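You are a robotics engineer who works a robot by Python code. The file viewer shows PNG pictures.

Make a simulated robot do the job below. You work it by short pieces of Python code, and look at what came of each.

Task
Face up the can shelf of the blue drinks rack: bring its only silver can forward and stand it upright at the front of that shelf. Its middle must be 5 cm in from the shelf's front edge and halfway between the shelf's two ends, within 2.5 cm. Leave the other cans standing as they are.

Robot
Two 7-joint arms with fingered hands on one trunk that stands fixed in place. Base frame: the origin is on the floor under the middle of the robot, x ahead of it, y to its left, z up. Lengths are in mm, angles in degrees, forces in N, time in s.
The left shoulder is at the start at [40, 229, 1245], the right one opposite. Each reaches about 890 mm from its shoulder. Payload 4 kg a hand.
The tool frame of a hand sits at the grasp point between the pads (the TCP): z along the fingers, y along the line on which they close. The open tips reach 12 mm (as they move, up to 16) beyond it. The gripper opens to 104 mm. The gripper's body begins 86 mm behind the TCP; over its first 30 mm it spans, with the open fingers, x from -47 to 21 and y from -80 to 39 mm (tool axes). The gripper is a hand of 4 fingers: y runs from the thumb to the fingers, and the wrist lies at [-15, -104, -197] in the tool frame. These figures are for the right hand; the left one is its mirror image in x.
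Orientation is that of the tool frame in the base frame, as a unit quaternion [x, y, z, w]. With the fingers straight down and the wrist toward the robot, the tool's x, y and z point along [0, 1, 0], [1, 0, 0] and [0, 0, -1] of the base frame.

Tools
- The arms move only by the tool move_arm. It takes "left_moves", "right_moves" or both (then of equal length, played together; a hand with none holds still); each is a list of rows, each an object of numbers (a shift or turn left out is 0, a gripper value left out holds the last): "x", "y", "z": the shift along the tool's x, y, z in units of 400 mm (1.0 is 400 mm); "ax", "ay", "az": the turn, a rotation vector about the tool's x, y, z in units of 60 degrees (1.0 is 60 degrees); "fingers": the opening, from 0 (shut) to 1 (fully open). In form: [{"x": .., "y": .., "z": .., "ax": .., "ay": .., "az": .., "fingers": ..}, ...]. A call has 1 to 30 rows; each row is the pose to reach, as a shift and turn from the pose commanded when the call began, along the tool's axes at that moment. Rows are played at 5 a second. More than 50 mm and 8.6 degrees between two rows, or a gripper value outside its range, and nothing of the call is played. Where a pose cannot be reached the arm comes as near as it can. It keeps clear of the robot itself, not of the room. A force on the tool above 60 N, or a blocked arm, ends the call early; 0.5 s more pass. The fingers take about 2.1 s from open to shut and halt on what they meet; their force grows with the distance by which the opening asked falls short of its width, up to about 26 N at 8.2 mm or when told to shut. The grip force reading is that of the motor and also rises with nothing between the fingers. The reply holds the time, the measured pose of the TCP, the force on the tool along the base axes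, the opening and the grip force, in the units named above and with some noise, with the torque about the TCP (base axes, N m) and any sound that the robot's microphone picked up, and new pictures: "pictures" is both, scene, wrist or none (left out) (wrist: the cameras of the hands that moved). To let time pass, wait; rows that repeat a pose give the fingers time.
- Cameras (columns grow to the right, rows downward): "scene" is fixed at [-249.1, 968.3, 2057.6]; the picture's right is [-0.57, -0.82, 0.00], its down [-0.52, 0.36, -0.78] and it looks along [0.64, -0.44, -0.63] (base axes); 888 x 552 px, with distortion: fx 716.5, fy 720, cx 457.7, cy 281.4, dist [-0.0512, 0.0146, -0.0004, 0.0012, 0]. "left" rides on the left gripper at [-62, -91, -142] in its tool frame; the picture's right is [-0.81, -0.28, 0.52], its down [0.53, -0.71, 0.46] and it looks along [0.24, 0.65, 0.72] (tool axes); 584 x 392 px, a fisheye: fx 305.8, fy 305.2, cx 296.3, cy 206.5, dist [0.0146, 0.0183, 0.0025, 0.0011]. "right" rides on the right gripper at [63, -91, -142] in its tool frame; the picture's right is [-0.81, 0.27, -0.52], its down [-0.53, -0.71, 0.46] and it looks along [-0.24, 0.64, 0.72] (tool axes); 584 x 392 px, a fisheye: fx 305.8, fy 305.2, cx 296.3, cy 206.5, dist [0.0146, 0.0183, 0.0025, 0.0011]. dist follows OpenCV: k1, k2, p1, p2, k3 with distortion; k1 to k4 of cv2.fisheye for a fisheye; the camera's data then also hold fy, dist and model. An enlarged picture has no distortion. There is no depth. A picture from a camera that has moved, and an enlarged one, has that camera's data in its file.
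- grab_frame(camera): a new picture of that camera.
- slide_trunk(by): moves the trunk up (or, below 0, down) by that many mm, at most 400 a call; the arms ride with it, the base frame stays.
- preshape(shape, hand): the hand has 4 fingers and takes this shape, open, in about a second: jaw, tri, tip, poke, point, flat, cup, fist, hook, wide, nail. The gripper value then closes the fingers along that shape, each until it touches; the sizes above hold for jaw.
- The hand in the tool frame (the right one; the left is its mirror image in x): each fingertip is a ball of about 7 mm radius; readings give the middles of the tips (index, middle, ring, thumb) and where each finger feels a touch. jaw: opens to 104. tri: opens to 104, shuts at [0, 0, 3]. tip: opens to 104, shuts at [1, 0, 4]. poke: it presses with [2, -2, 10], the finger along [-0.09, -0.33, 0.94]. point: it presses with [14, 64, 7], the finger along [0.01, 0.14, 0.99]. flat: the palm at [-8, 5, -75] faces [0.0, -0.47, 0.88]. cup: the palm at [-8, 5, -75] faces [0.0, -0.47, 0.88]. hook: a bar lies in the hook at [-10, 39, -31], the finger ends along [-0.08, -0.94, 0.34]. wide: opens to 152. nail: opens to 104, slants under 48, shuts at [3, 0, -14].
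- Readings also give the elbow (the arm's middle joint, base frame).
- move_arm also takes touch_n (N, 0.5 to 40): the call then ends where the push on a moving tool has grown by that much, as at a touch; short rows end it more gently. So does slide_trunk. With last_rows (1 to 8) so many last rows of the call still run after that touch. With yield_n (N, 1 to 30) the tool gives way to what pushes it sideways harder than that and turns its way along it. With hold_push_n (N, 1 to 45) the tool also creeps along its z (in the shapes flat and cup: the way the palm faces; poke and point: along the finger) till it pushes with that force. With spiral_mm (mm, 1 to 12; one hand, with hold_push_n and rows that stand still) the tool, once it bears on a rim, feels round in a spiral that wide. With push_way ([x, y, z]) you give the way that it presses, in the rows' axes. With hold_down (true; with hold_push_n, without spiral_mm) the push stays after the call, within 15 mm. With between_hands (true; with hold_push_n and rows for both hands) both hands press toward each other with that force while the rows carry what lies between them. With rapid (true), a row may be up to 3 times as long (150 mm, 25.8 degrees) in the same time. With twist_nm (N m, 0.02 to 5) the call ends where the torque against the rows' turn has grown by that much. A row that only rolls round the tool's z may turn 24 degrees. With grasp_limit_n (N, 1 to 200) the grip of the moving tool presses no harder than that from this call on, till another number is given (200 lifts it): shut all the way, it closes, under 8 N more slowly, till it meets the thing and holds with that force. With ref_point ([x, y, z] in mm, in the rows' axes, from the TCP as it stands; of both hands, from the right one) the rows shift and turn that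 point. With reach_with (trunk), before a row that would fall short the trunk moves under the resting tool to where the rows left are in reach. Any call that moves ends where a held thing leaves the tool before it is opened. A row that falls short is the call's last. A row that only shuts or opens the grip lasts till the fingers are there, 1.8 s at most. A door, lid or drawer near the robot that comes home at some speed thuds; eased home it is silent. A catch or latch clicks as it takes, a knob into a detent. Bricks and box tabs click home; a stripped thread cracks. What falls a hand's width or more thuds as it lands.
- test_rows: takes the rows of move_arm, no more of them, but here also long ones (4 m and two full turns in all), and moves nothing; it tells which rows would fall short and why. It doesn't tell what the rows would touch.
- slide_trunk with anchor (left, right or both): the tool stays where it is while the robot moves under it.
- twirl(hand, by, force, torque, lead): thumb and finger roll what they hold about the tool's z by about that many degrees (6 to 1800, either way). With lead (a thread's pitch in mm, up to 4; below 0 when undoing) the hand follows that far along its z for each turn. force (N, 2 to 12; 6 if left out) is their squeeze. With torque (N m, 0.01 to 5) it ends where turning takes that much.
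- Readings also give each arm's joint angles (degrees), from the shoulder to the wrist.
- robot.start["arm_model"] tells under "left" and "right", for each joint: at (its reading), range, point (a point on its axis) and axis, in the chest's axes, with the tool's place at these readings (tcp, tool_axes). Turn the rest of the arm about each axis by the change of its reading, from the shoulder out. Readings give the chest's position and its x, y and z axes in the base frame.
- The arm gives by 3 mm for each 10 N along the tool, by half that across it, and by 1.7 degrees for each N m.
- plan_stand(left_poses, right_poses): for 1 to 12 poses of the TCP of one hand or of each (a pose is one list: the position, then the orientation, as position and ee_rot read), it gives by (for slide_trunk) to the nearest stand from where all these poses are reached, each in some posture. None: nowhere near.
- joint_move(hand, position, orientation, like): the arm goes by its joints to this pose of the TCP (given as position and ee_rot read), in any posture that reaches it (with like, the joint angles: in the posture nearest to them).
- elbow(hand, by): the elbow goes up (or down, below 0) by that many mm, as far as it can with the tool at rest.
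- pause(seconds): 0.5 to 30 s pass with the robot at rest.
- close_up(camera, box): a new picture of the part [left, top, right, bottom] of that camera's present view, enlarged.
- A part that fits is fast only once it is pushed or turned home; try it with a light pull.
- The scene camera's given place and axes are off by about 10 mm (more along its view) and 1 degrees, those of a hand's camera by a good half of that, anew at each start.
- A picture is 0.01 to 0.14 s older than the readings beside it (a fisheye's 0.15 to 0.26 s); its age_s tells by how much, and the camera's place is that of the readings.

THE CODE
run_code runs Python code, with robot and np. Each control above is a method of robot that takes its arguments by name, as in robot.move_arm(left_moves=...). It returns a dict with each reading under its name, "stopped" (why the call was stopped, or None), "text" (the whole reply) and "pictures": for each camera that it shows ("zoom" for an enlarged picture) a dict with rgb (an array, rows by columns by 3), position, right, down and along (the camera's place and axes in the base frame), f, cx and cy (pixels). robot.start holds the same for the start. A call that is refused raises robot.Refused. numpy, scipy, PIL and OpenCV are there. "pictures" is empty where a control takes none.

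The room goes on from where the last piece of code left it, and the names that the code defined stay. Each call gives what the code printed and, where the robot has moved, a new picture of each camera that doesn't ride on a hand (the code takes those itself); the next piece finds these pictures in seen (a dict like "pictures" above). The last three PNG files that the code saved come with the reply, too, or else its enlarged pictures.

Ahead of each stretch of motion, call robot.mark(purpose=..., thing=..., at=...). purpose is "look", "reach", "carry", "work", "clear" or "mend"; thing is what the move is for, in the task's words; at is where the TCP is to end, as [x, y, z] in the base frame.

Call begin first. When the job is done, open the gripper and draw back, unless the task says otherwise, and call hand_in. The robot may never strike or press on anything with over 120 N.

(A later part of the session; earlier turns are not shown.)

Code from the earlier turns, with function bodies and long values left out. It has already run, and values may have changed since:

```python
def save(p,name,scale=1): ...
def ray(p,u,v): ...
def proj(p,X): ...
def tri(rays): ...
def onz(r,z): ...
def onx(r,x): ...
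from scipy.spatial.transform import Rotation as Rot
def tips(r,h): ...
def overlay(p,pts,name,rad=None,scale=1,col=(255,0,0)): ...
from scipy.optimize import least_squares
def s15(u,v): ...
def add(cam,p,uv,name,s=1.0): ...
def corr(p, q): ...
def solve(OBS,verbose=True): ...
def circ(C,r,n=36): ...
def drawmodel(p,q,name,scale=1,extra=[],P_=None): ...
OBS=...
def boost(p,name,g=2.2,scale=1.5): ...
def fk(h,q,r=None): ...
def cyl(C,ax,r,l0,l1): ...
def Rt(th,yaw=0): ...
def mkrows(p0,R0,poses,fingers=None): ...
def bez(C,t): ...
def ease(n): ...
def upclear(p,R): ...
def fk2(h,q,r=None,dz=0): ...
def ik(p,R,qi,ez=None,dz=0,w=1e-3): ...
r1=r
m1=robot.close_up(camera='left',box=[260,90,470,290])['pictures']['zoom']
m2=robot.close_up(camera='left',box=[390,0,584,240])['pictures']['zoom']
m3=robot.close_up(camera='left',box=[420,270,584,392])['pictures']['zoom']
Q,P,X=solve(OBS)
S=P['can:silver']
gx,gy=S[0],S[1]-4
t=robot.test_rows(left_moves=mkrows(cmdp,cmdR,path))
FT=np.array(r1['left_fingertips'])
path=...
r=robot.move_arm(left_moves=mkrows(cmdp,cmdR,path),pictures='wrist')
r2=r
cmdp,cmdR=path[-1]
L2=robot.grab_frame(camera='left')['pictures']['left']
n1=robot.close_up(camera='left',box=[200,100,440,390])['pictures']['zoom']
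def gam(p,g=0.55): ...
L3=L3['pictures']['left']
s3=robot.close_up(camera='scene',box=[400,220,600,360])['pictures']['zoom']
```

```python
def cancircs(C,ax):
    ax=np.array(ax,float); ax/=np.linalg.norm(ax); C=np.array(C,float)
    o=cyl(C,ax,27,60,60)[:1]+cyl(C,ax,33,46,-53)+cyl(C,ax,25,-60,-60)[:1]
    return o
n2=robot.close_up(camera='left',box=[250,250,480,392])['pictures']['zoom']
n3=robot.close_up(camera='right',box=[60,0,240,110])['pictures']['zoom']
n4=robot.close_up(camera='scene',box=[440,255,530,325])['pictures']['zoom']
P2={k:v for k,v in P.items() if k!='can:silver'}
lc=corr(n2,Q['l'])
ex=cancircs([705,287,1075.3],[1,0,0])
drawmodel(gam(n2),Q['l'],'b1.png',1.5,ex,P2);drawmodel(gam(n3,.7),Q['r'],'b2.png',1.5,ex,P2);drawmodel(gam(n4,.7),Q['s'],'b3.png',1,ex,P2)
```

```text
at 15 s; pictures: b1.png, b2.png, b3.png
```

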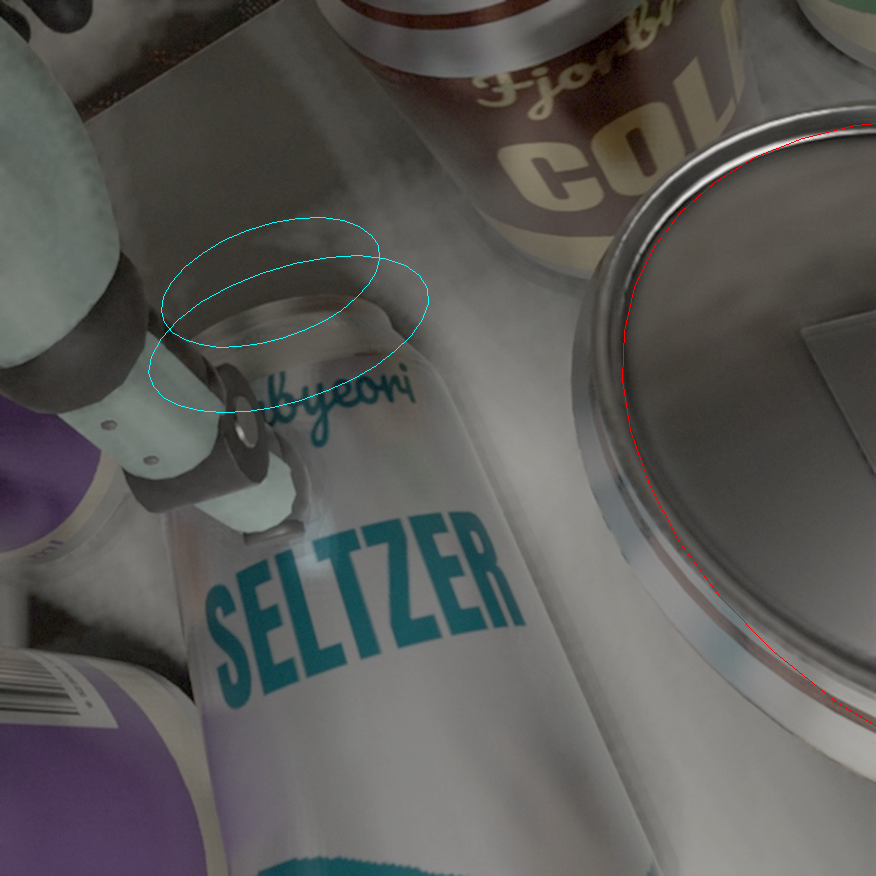

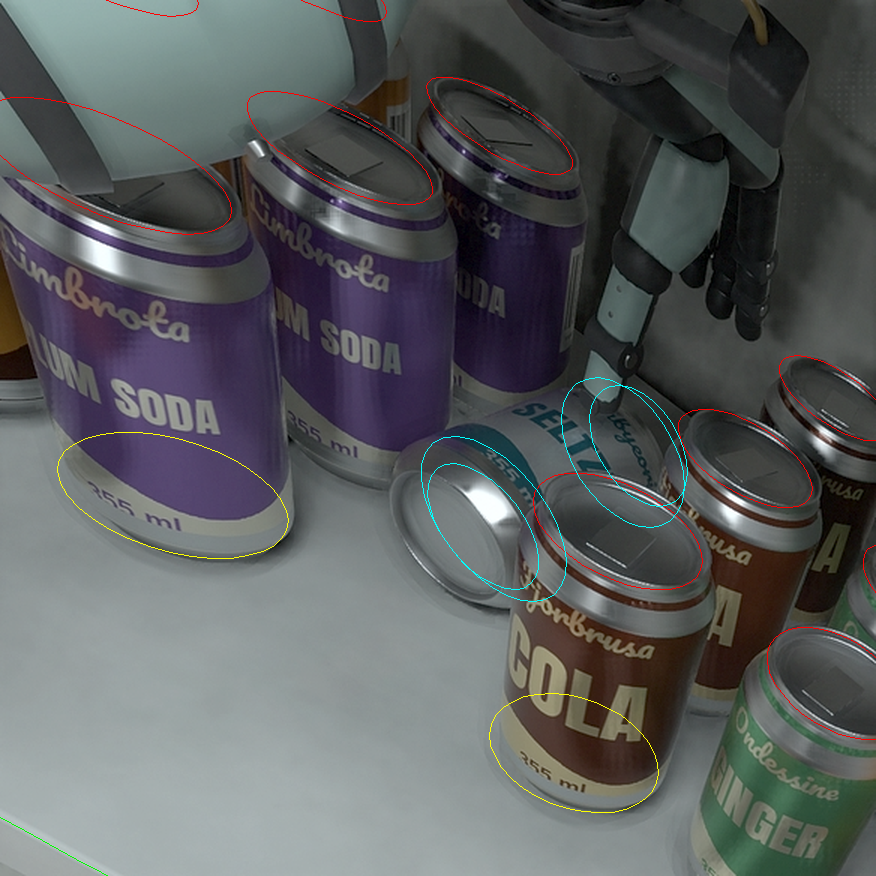

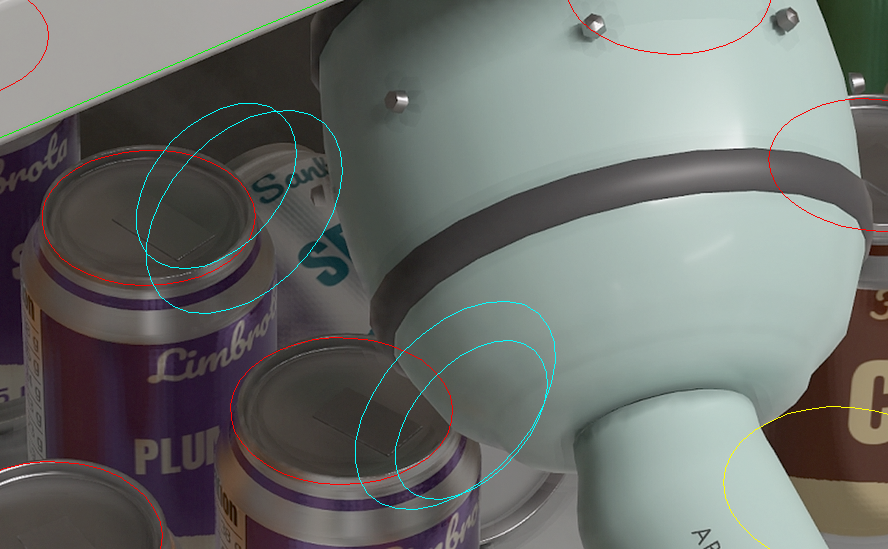

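```python
cl,cr,cs=corr(n2,Q['l']),corr(n3,Q['r']),corr(n4,Q['s'])
def fitres(x):
    C=x[:3]; ax=np.array([np.cos(np.radians(x[3])),np.sin(np.radians(x[3])),0]); o=[]
    for uv in [(447,385),(545,612),(658,868),(170,530),(192,700),(228,870)]:
        O,D=ray(cl,*s15(*uv)); n=np.cross(D,ax); n/=np.linalg.norm(n); o.append(abs((C-O)@n)-33)
    def circd(cam,uv,l,r):
        O,D=ray(cam,*uv); pts=cyl(C,ax,r,l,l)[0]; t=np.linspace(0,1,12)[:,None,None]
        pts=((1-t)*pts[:-1]+t*pts[1:]).reshape(-1,3)
        return np.linalg.norm(np.cross(pts-O,D),axis=1).min()
    for uv in [(205,332),(260,303),(320,293),(370,303)]: o.append(circd(cl,s15(*uv),60,27.5))
    for uv in [(393,495),(410,471),(445,468),(490,499),(514,540),(470,590),(420,552)]: o.append(circd(cr,s15(*uv),-60,x[4]))
    for uv in [(482,541),(530,514),(559,478)]: o.append(circd(cs,uv,-60,x[4]))
    o.append((x[2]-1075.3)/3)
    return o
so=least_squares(fitres,[688,289,1075,0,27],diff_step=1e-4,x_scale=1); print(so.x,np.array(so.fun))
CC=so.x[:3]; cyaw=so.x[3]; cax=np.array([np.cos(np.radians(cyaw)),np.sin(np.radians(cyaw)),0])
ex=cancircs(CC,cax)
drawmodel(gam(n2),Q['l'],'b1.png',1.5,ex,P2);drawmodel(gam(n3,.7),Q['r'],'b2.png',1.5,ex,P2);drawmodel(gam(n4,.7),Q['s'],'b3.png',1,ex,P2)
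```

```text
[ 688.3  290.7 1078.     2.4   26.9] [ 0.7 -2.1 -4.  -3.2  0.1  0.6  1.7  0.9  1.1  0.3  0.8  1.9  1.   2.2
  1.3  3.   2.   2.2  1.7  0.7  0.9]
at 15 s; pictures: b1.png, b2.png, b3.png
```

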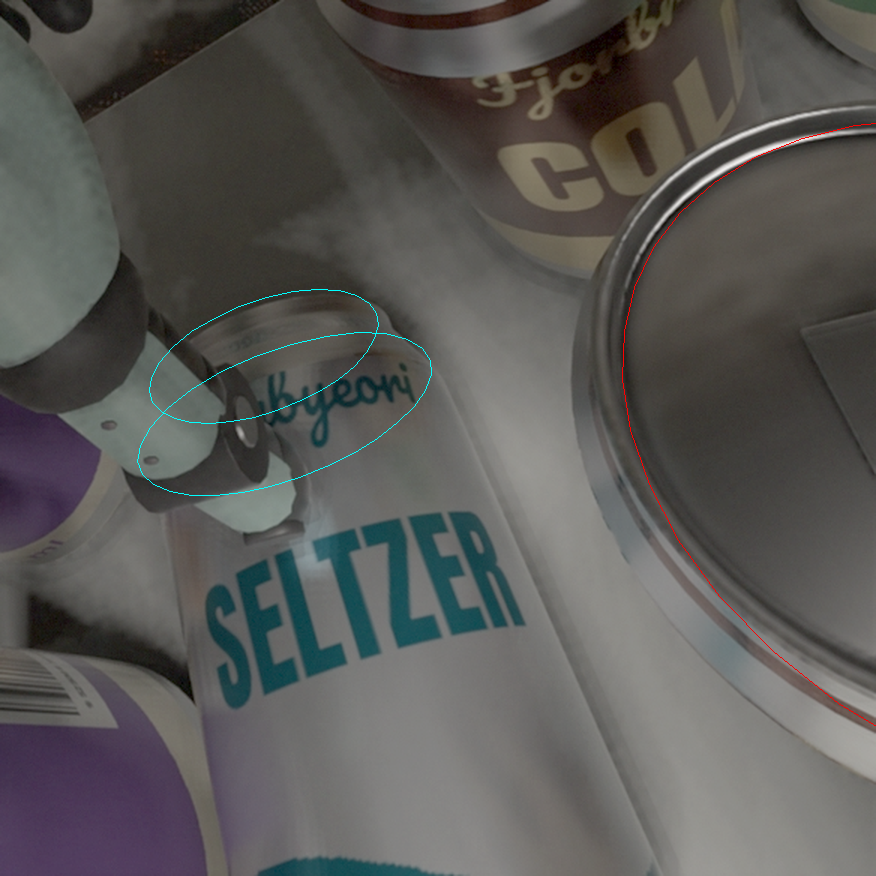

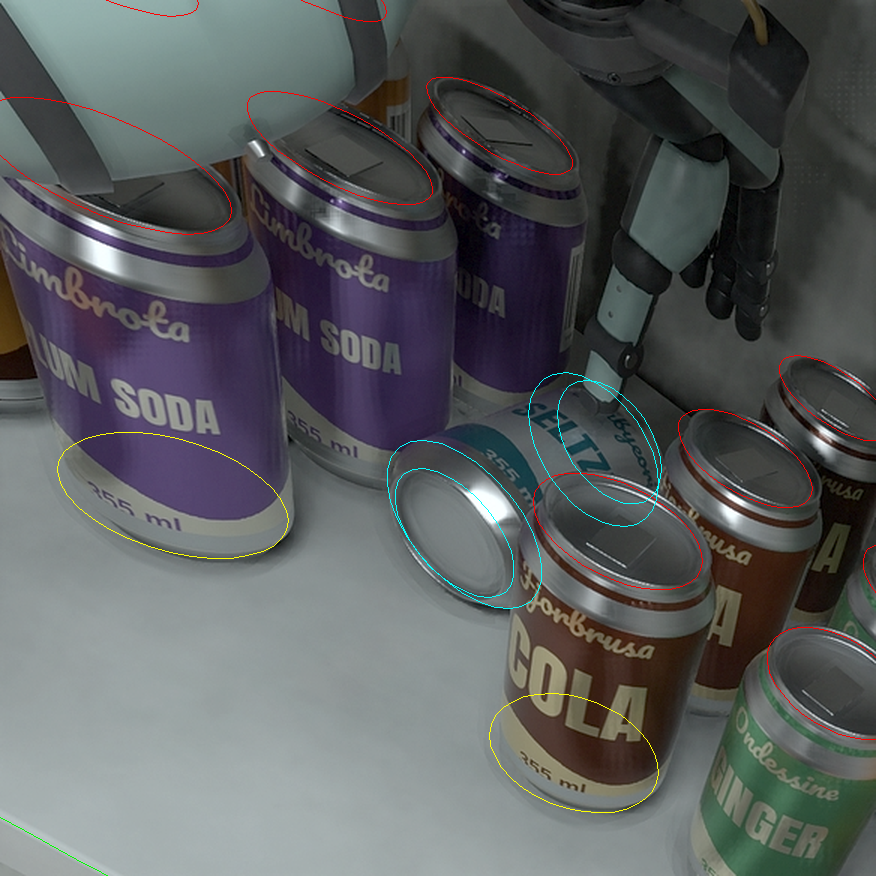

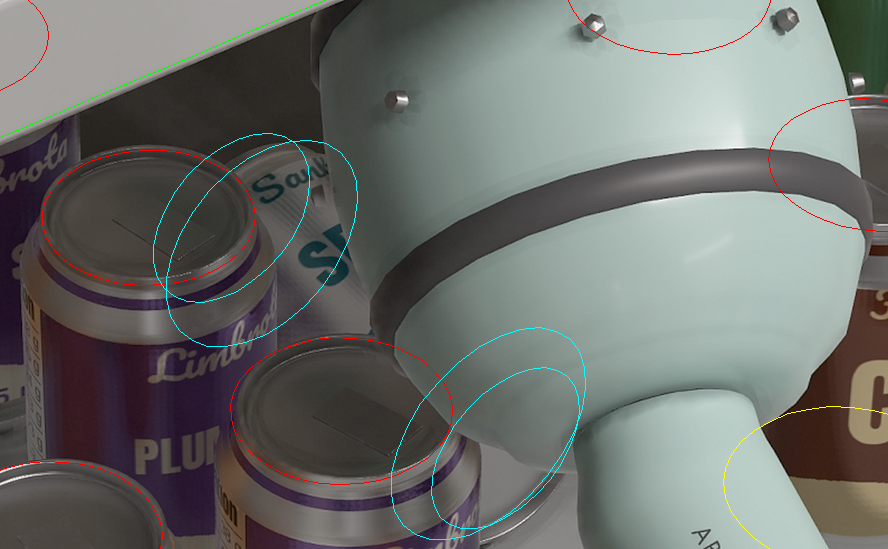

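```python
def fitres(x):
    C=x[:3]; ax=np.array([np.cos(np.radians(x[3])),np.sin(np.radians(x[3])),0]); o=[]
    for uv in [(447,385),(545,612),(658,868),(170,530),(192,700),(228,870)]:
        O,D=ray(cl,*s15(*uv)); n=np.cross(D,ax); n/=np.linalg.norm(n); o.append(abs((C-O)@n)-x[5])
    def circd(cam,uv,l,r):
        O,D=ray(cam,*uv); E=C+ax*l; H=O+D*((E-O)@ax)/(D@ax); u=(H-E)/np.linalg.norm(H-E)
        tg=np.cross(ax,u); n=np.cross(D,tg); n/=np.linalg.norm(n)
        return (np.linalg.norm(H-E)-r)*abs(n@u)
    for uv in [(205,332),(260,303),(320,293),(370,303),(392,325)]: o.append(circd(cl,s15(*uv),x[6],28))
    for uv in [(393,495),(410,471),(445,468),(490,499),(514,540),(470,590),(420,552)]: o.append(circd(cr,s15(*uv),-x[6],x[4])/1.5)
    for uv in [(482,541),(530,514),(559,478)]: o.append(circd(cs,uv,-x[6],x[4])/1.5)
    o+= [(x[2]-1075.3)/3,(x[5]-33)/1,(x[6]-61)/1.5]
    return o
so=least_squares(fitres,[688,289,1075,0,27,33,61]); print(so.x,np.array(so.fun))
CC=so.x[:3]; cyaw=so.x[3]; cax=np.array([np.cos(np.radians(cyaw)),np.sin(np.radians(cyaw)),0])
ex=cancircs(CC,cax)
drawmodel(gam(n2),Q['l'],'b1.png',1.5,ex,P2);drawmodel(gam(n3,.7),Q['r'],'b2.png',1.5,ex,P2)
n5=robot.close_up(camera='right',box=[130,0,260,80])['pictures']['zoom']
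hp=np.array(r2['left_position']); hR=Rot.from_quat(r2['left_ee_rot']).as_matrix()
drawmodel(gam(n5,.7),Q['r'],'b3.png',1.5,[cyl(hp+hR@t,np.array([1.,0,0]),7,0,0)[0] for t in np.array(r2['left_fingertips'])],P2)
```

```text
[ 688.3  291.  1077.4    1.    27.    32.    58.6] [ 0.9 -0.8 -1.9 -1.6  1.2  1.2 -0.5  0.3  0.  -0.6  0.1 -0.8 -2.1  0.1
  1.5  1.2 -1.6 -1.1  1.6  1.7  1.2  0.7 -1.  -1.6]
at 17 s; pictures: b1.png, b2.png, b3.png
```

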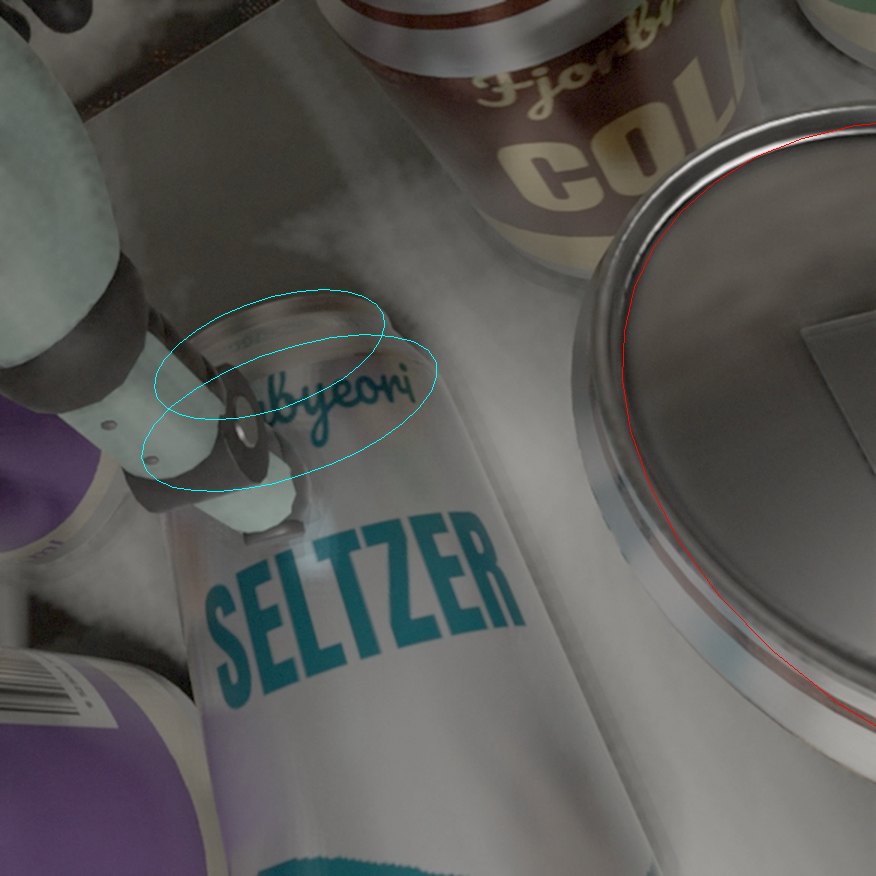

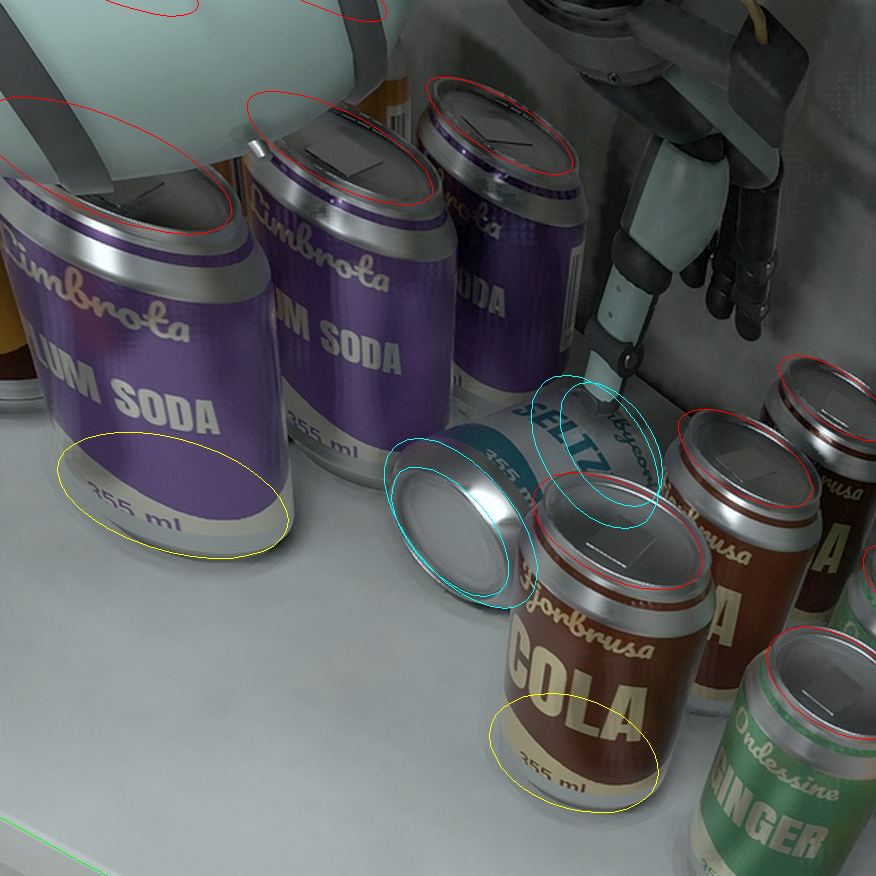

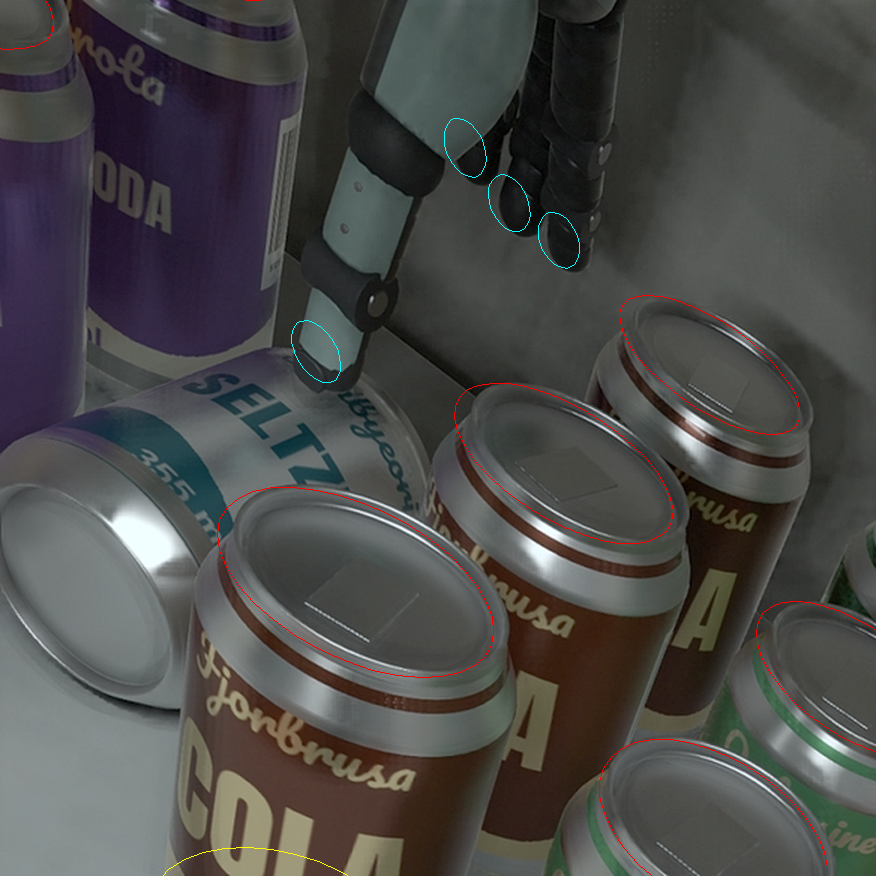

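```python
robot.mark(purpose='mend',thing='silver can',at=[688,279,1087])
r=robot.preshape(shape='wide',hand='left'); print(r['text']); r3=r
n6=robot.close_up(camera='left',box=[250,250,480,392])['pictures']['zoom']
drawmodel(gam(n6),Q['l'],'b1.png',1.5,ex,P2)
path=[(np.array(p,float),Rt(t)) for p,t in [((757,283,1131),5.5),((738,282,1131),4),((716,280.5,1130),2.5),((699,279.5,1125),1.2),((690,279,1115),.4),((688,279,1103),0),((688,279,1093),0),((688,279,1087),0)]]
print(robot.test_rows(left_moves=mkrows(cmdp,cmdR,path))['text'])
```

```text
time: 18.4
left_position: [766.4, 283.4, 1130.6]
left_ee_rot: [0.707, 0.705, 0.039, 0.038]
left_force: [0.1, -0.3, -0.7]
left_wrist_torque: [0.0, -0.01, 0.05]
left_opening: 150.9
left_grasp_force: 0.1
left_shape: wide
left_fingertips: [[-6.2, 81.6, -14.5], [10.6, 82.1, -12.4], [27.8, 82.1, -14.4], [-1.8, -82.3, -14.0]]
left_joint angles: [76.1, 29.2, -43.5, 63.6, 43.4, -76.1, 19.1]
left_elbow: [348.8, 376.6, 1192.5]
right_position: [385.1, 6.7, 1251.5]
right_ee_rot: [0.707, 0.707, -0.002, 0.0]
right_force: [-0.6, -0.2, 0.2]
right_wrist_torque: [-0.01, 0.04, 0.03]
right_opening: 103.5
right_grasp_force: 0.1
right_shape: jaw
right_fingertips: [[6.4, 58.5, 2.9], [-11.0, 59.1, 4.3], [-28.0, 58.9, 0.2], [0.3, -58.5, 1.6]]
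right_joint angles: [133.8, 20.9, -90.5, 122.0, -84.3, 88.6, -79.1]
right_elbow: [280.4, -321.6, 1478.3]
trunk travel left (down, up): [-450.0, 57.0]
chest position: [17.7, -0.4, 1245.9]
chest axes: [[0.9999, 0.0, -0.0137], [0.0, 1.0, 0.0], [0.0137, 0.0, 0.9999]]
every row is in reach
left fingertips at the last pose, as now bent (base frame): [[770.0, 273.0, 1101.0], [770.0, 290.0, 1099.0], [770.0, 307.0, 1102.0], [605.0, 278.0, 1101.0]]
at 18 s; pictures: scene, b1.png
```

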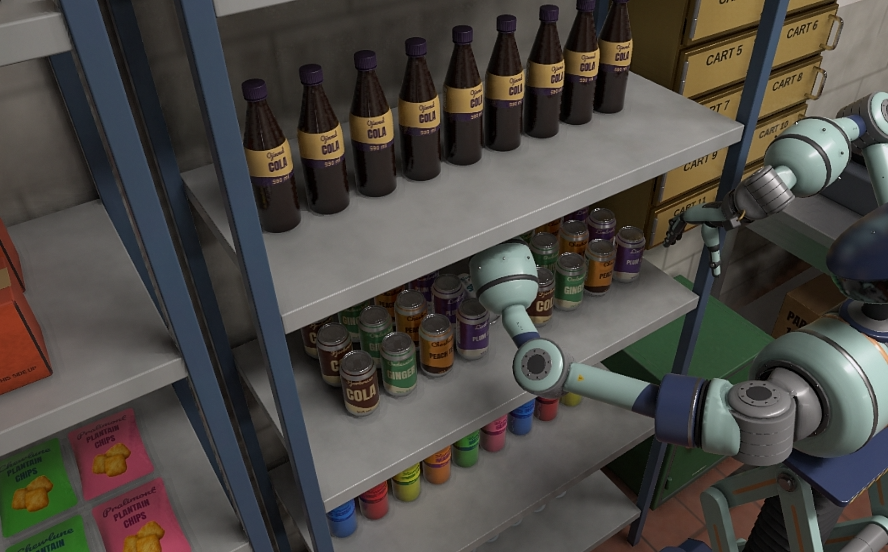

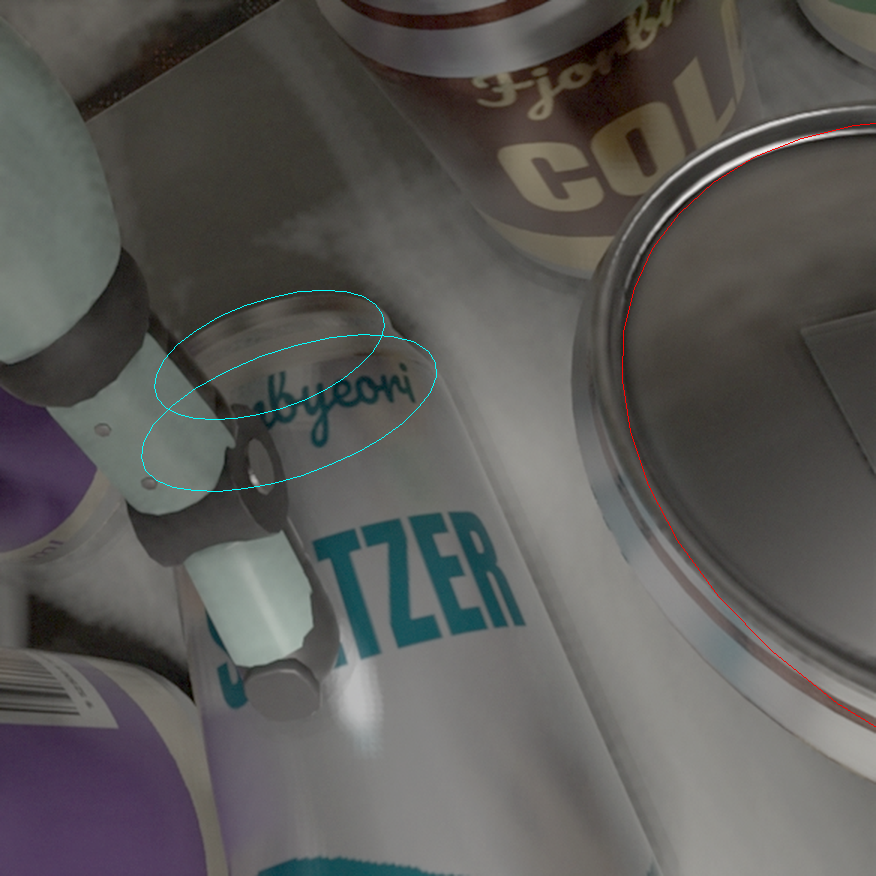

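```python
path=[(np.array(p,float),Rt(t)) for p,t in [((757,283,1131),5.5),((738,282,1131),4),((716,280.5,1130),2.5),((699,279.5,1125),1.2),((690,279,1115),.4),((688,279,1104),0),((688,279,1094),0),((688,279,1088),0)]]
r=robot.move_arm(left_moves=mkrows(cmdp,cmdR,path),pictures='none'); print(r['text']); r4=r
cmdp,cmdR=path[-1]
L4=robot.grab_frame(camera='left')['pictures']['left']; drawmodel(gam(L4),Q['l'],'b1.png',2,ex,P2)
n3=robot.close_up(camera='right',box=[60,0,240,110])['pictures']['zoom']; save(gam(n3,.7),'b2.png',1.5)
```

```text
time: 20.4
left_position: [687.9, 280.1, 1087.8]
left_ee_rot: [0.708, 0.707, 0.001, 0.0]
left_force: [-0.6, 0.7, 0.8]
left_wrist_torque: [0.0, 0.0, -0.03]
left_opening: 151.9
left_grasp_force: 0.1
left_shape: wide
left_fingertips: [[-6.6, 82.3, -15.3], [10.9, 83.2, -12.9], [28.5, 82.4, -17.0], [-0.4, -83.1, -14.7]]
left_joint angles: [67.2, 37.8, -43.4, 83.6, 46.7, -84.9, 28.1]
left_elbow: [308.9, 423.1, 1155.2]
right_position: [385.1, 6.7, 1251.5]
right_ee_rot: [0.707, 0.707, -0.002, 0.0]
right_force: [-0.4, 0.0, 0.7]
right_wrist_torque: [-0.02, 0.04, 0.03]
right_opening: 103.5
right_grasp_force: 0.0
right_shape: jaw
right_fingertips: [[6.4, 58.5, 2.9], [-11.0, 59.1, 4.3], [-28.0, 58.9, 0.2], [0.3, -58.5, 1.6]]
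right_joint angles: [133.8, 20.9, -90.5, 122.0, -84.3, 88.6, -79.1]
right_elbow: [279.4, -324.2, 1474.6]
left joints allow a turn about the tool's z of: [80.0, -100.0]
trunk travel left (down, up): [-450.0, 57.0]
chest position: [17.6, -0.4, 1245.8]
chest axes: [[0.9999, 0.0, -0.0136], [0.0, 1.0, 0.0], [0.0136, 0.0, 0.9999]]
at 20 s; pictures: scene, b1.png, b2.png
```

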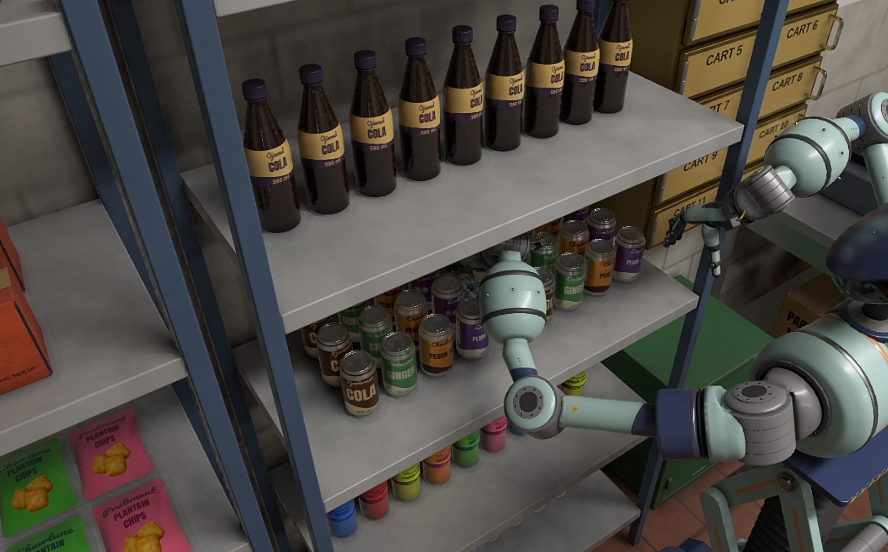

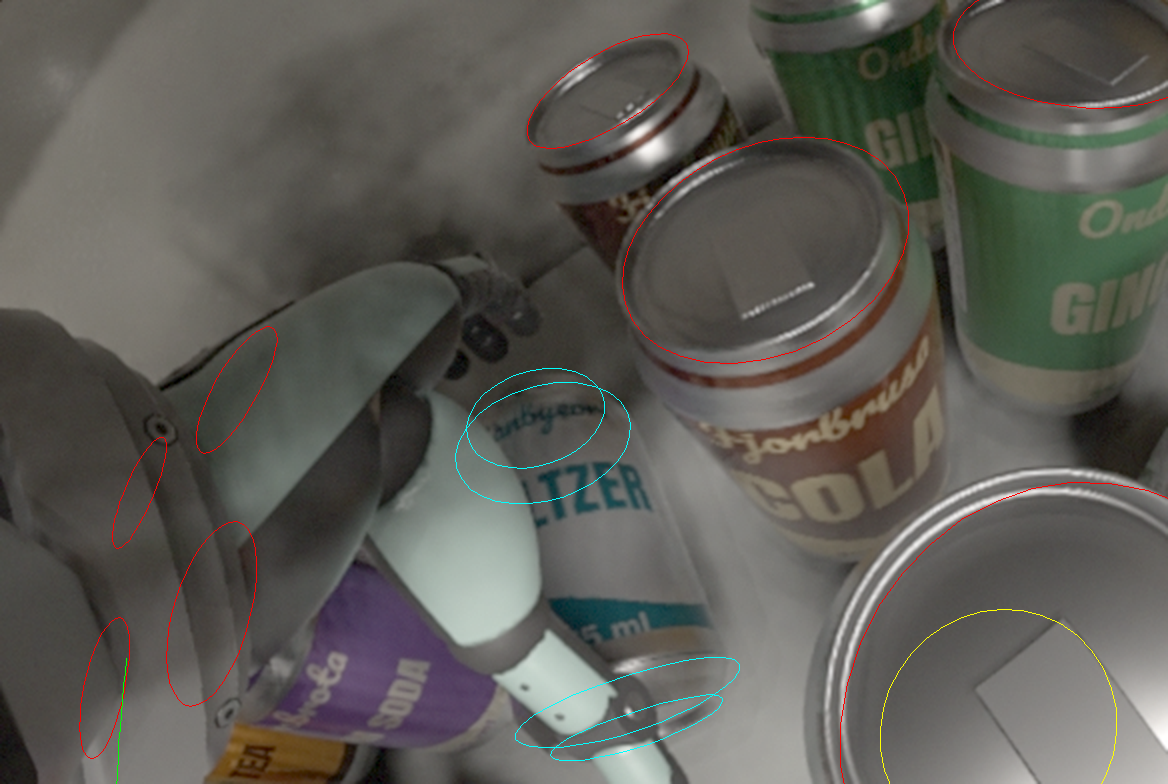

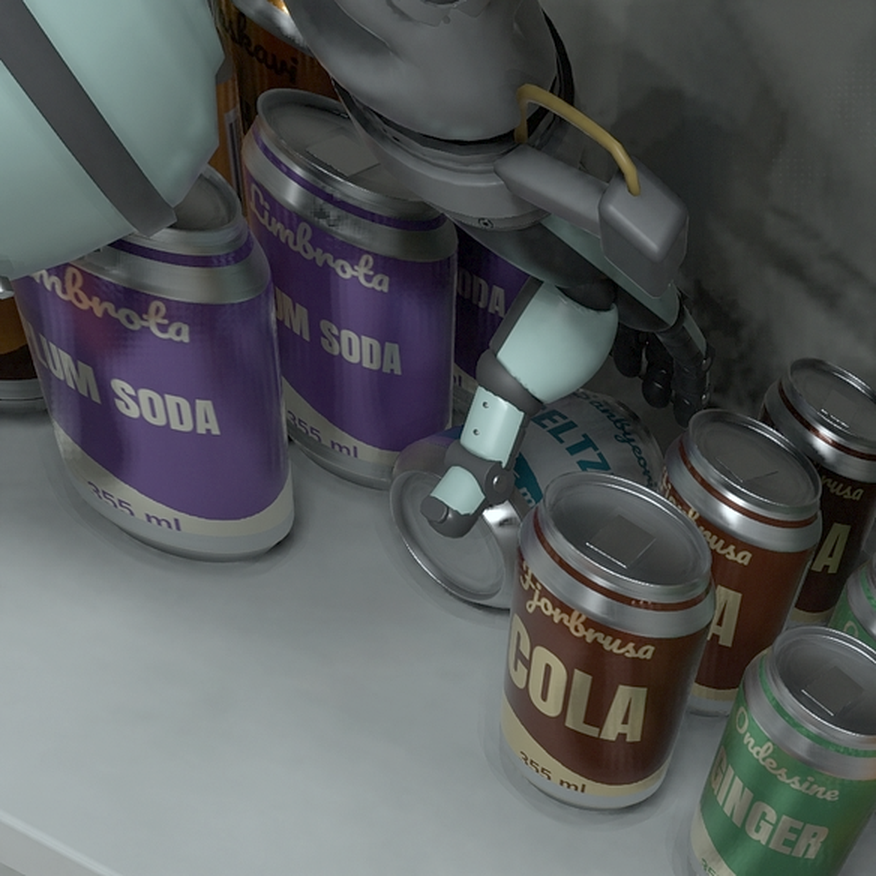

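```python
r=robot.move_arm(left_moves=[{'fingers':0.0}],grasp_limit_n=14,pictures='none'); print(r['text']); r5=r
L5=robot.grab_frame(camera='left')['pictures']['left']; drawmodel(gam(L5),Q['l'],'b1.png',2,ex,P2)
n3=robot.close_up(camera='right',box=[110,0,240,100])['pictures']['zoom']; save(gam(n3,.7),'b2.png',1.5)
```

```text
time: 22.5
left_position: [688.4, 280.9, 1089.6]
left_ee_rot: [0.708, 0.706, 0.001, 0.001]
left_force: [-0.6, -0.6, 3.3]
left_mean force: [0.35, -0.06, 0.67]
left_wrist_torque: [-0.02, 0.07, -0.05]
left_opening: 116.5
left_grasp_force: 14.0
left_shape: wide
left_fingertips: [[-6.2, 65.4, -1.1], [10.2, 64.1, 1.3], [28.1, 64.1, -1.3], [-1.1, -68.2, -2.7]]
left_touch: [[-6.0, 60.2, -4.1], [10.7, 59.0, 1.4], [28.2, 59.0, -3.4], [-1.3, -62.1, -7.0]]
left_joint angles: [67.3, 37.8, -43.4, 83.6, 46.9, -85.0, 27.9]
left_elbow: [308.9, 423.1, 1155.2]
right_position: [384.8, 5.5, 1251.9]
right_ee_rot: [0.707, 0.707, -0.002, 0.0]
right_force: [0.3, -0.5, -0.3]
right_mean force: [0.02, 0.14, 0.07]
right_wrist_torque: [-0.01, -0.02, 0.0]
right_opening: 103.5
right_grasp_force: 0.1
right_shape: jaw
right_fingertips: [[6.4, 58.5, 2.9], [-11.0, 59.1, 4.3], [-28.0, 58.9, 0.2], [0.3, -58.5, 1.6]]
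right_joint angles: [133.8, 20.9, -90.5, 122.0, -84.3, 88.5, -79.1]
right_elbow: [279.4, -324.2, 1474.6]
left joints allow a turn about the tool's z of: [80.0, -100.0]
trunk travel left (down, up): [-450.0, 57.0]
chest position: [17.1, -0.5, 1245.8]
chest axes: [[0.9999, 0.0, -0.0132], [0.0, 1.0, 0.0001], [0.0132, -0.0001, 0.9999]]
at 23 s; pictures: scene, b1.png, b2.png
```

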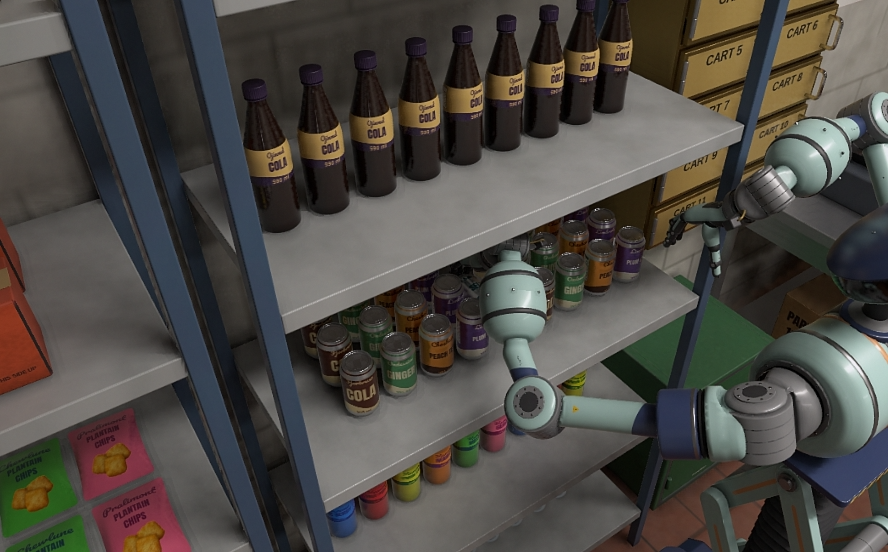

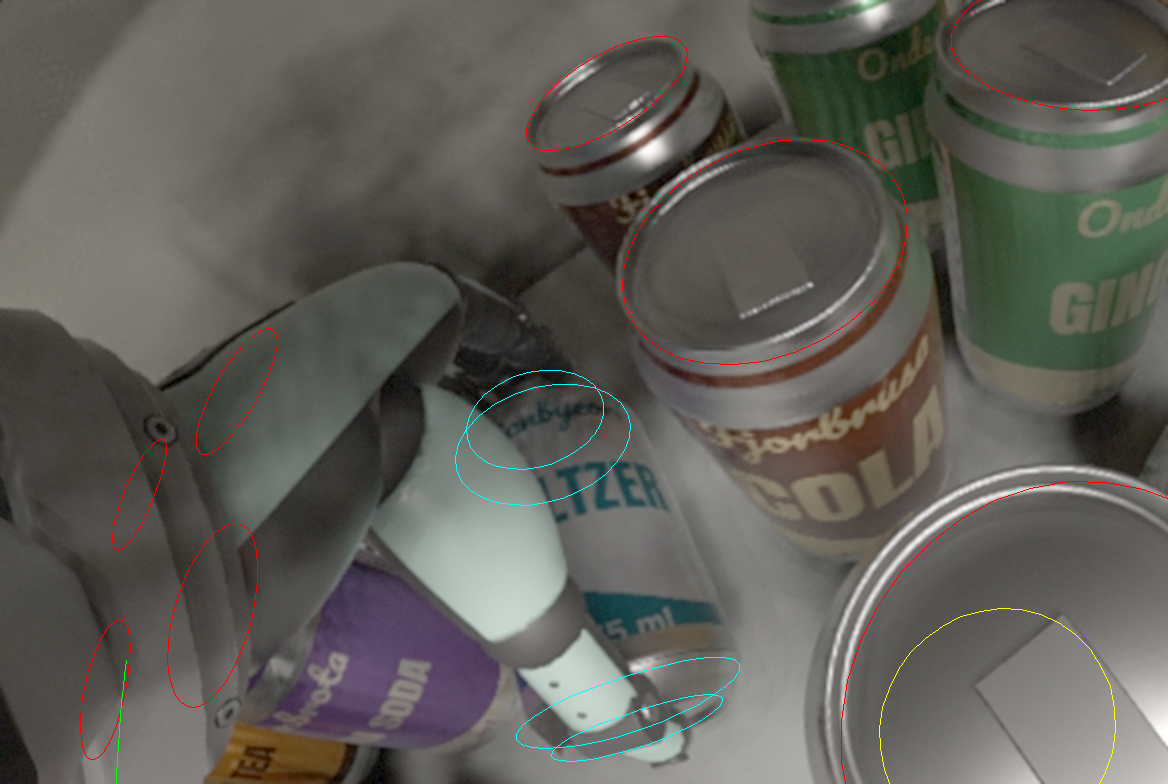

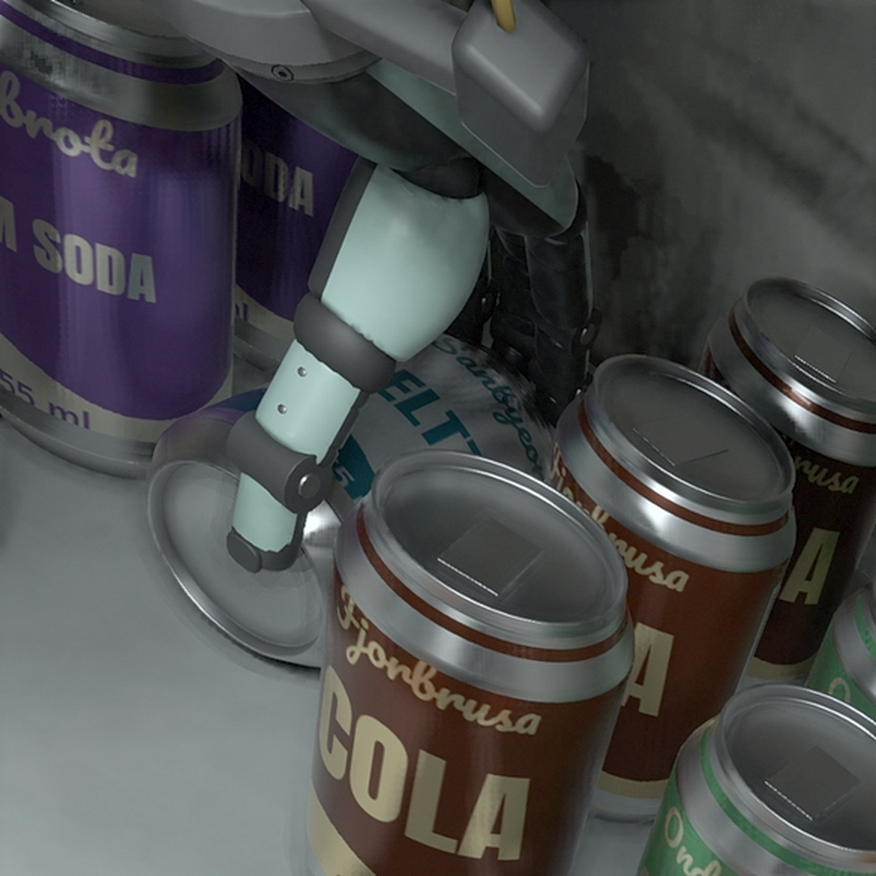

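```python
robot.mark(purpose='mend',thing='silver can',at=[500,278,1088])
pts=[(688,279,1091),(686,278.5,1095),(679,278,1097),(665,278,1097),(645,278,1097),(621,278,1097),(595,278,1097),(569,278,1097),(545,278,1097),(525,278,1097),(510,278,1096.5),(502,278,1095),(500,278,1094)]
path=[(np.array(p,float),Rt(0)) for p in pts]+[(np.array(pts[-1],float),Rt(0))]*0
print(robot.test_rows(left_moves=mkrows(cmdp,cmdR,path))['text'])
r=robot.move_arm(left_moves=mkrows(cmdp,cmdR,path),pictures='none'); print(r['text']); r6=r
if r['stopped'] is None: cmdp,cmdR=path[-1]
ex=cancircs([498.5,285,1082],[1,0,0])
L6=robot.grab_frame(camera='left')['pictures']['left']; drawmodel(gam(L6,.7),Q['l'],'b1.png',2,ex,P2)
n3=robot.close_up(camera='right',box=[0,0,220,160])['pictures']['zoom']; drawmodel(gam(n3,.7),Q['r'],'b2.png',1.5,ex,P2)
```

```text
every row is in reach
left fingertips at the last pose, as now bent (base frame): [[565.0, 272.0, 1095.0], [564.0, 289.0, 1093.0], [564.0, 306.0, 1096.0], [432.0, 277.0, 1097.0]]
time: 25.6
left_position: [501.6, 277.9, 1094.9]
left_ee_rot: [0.708, 0.707, 0.001, 0.001]
left_force: [0.3, 0.5, -4.2]
left_wrist_torque: [-0.06, 0.01, 0.04]
left_opening: 115.7
left_grasp_force: 14.0
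left_shape: wide
left_fingertips: [[-5.3, 65.1, 0.7], [10.7, 63.9, 1.7], [26.7, 64.1, -1.9], [0.3, -68.3, -3.6]]
left_touch: [[-6.6, 58.1, -4.2], [11.6, 58.7, 1.4], [26.4, 59.0, -2.5], [0.0, -63.5, -6.6]]
left_joint angles: [52.6, 58.7, -34.5, 127.4, 56.1, -95.7, 49.1]
left_elbow: [206.9, 514.5, 1148.4]
right_position: [384.2, 7.3, 1251.4]
right_ee_rot: [0.707, 0.707, -0.002, 0.0]
right_force: [1.0, -0.4, -1.1]
right_wrist_torque: [-0.01, 0.0, 0.01]
right_opening: 103.5
right_grasp_force: 0.1
right_shape: jaw
right_fingertips: [[6.4, 58.5, 2.9], [-11.0, 59.1, 4.3], [-28.0, 58.9, 0.2], [0.3, -58.5, 1.6]]
right_joint angles: [133.9, 21.0, -90.5, 121.8, -84.2, 88.6, -79.3]
right_elbow: [279.4, -324.2, 1474.6]
left joints allow a turn about the tool's z of: [210.0, -120.0]
trunk travel left (down, up): [-450.0, 57.0]
chest position: [16.5, -0.0, 1243.8]
chest axes: [[0.9999, 0.0, -0.0137], [0.0, 1.0, -0.0002], [0.0137, 0.0002, 0.9999]]
at 26 s; pictures: scene, b1.png, b2.png
```

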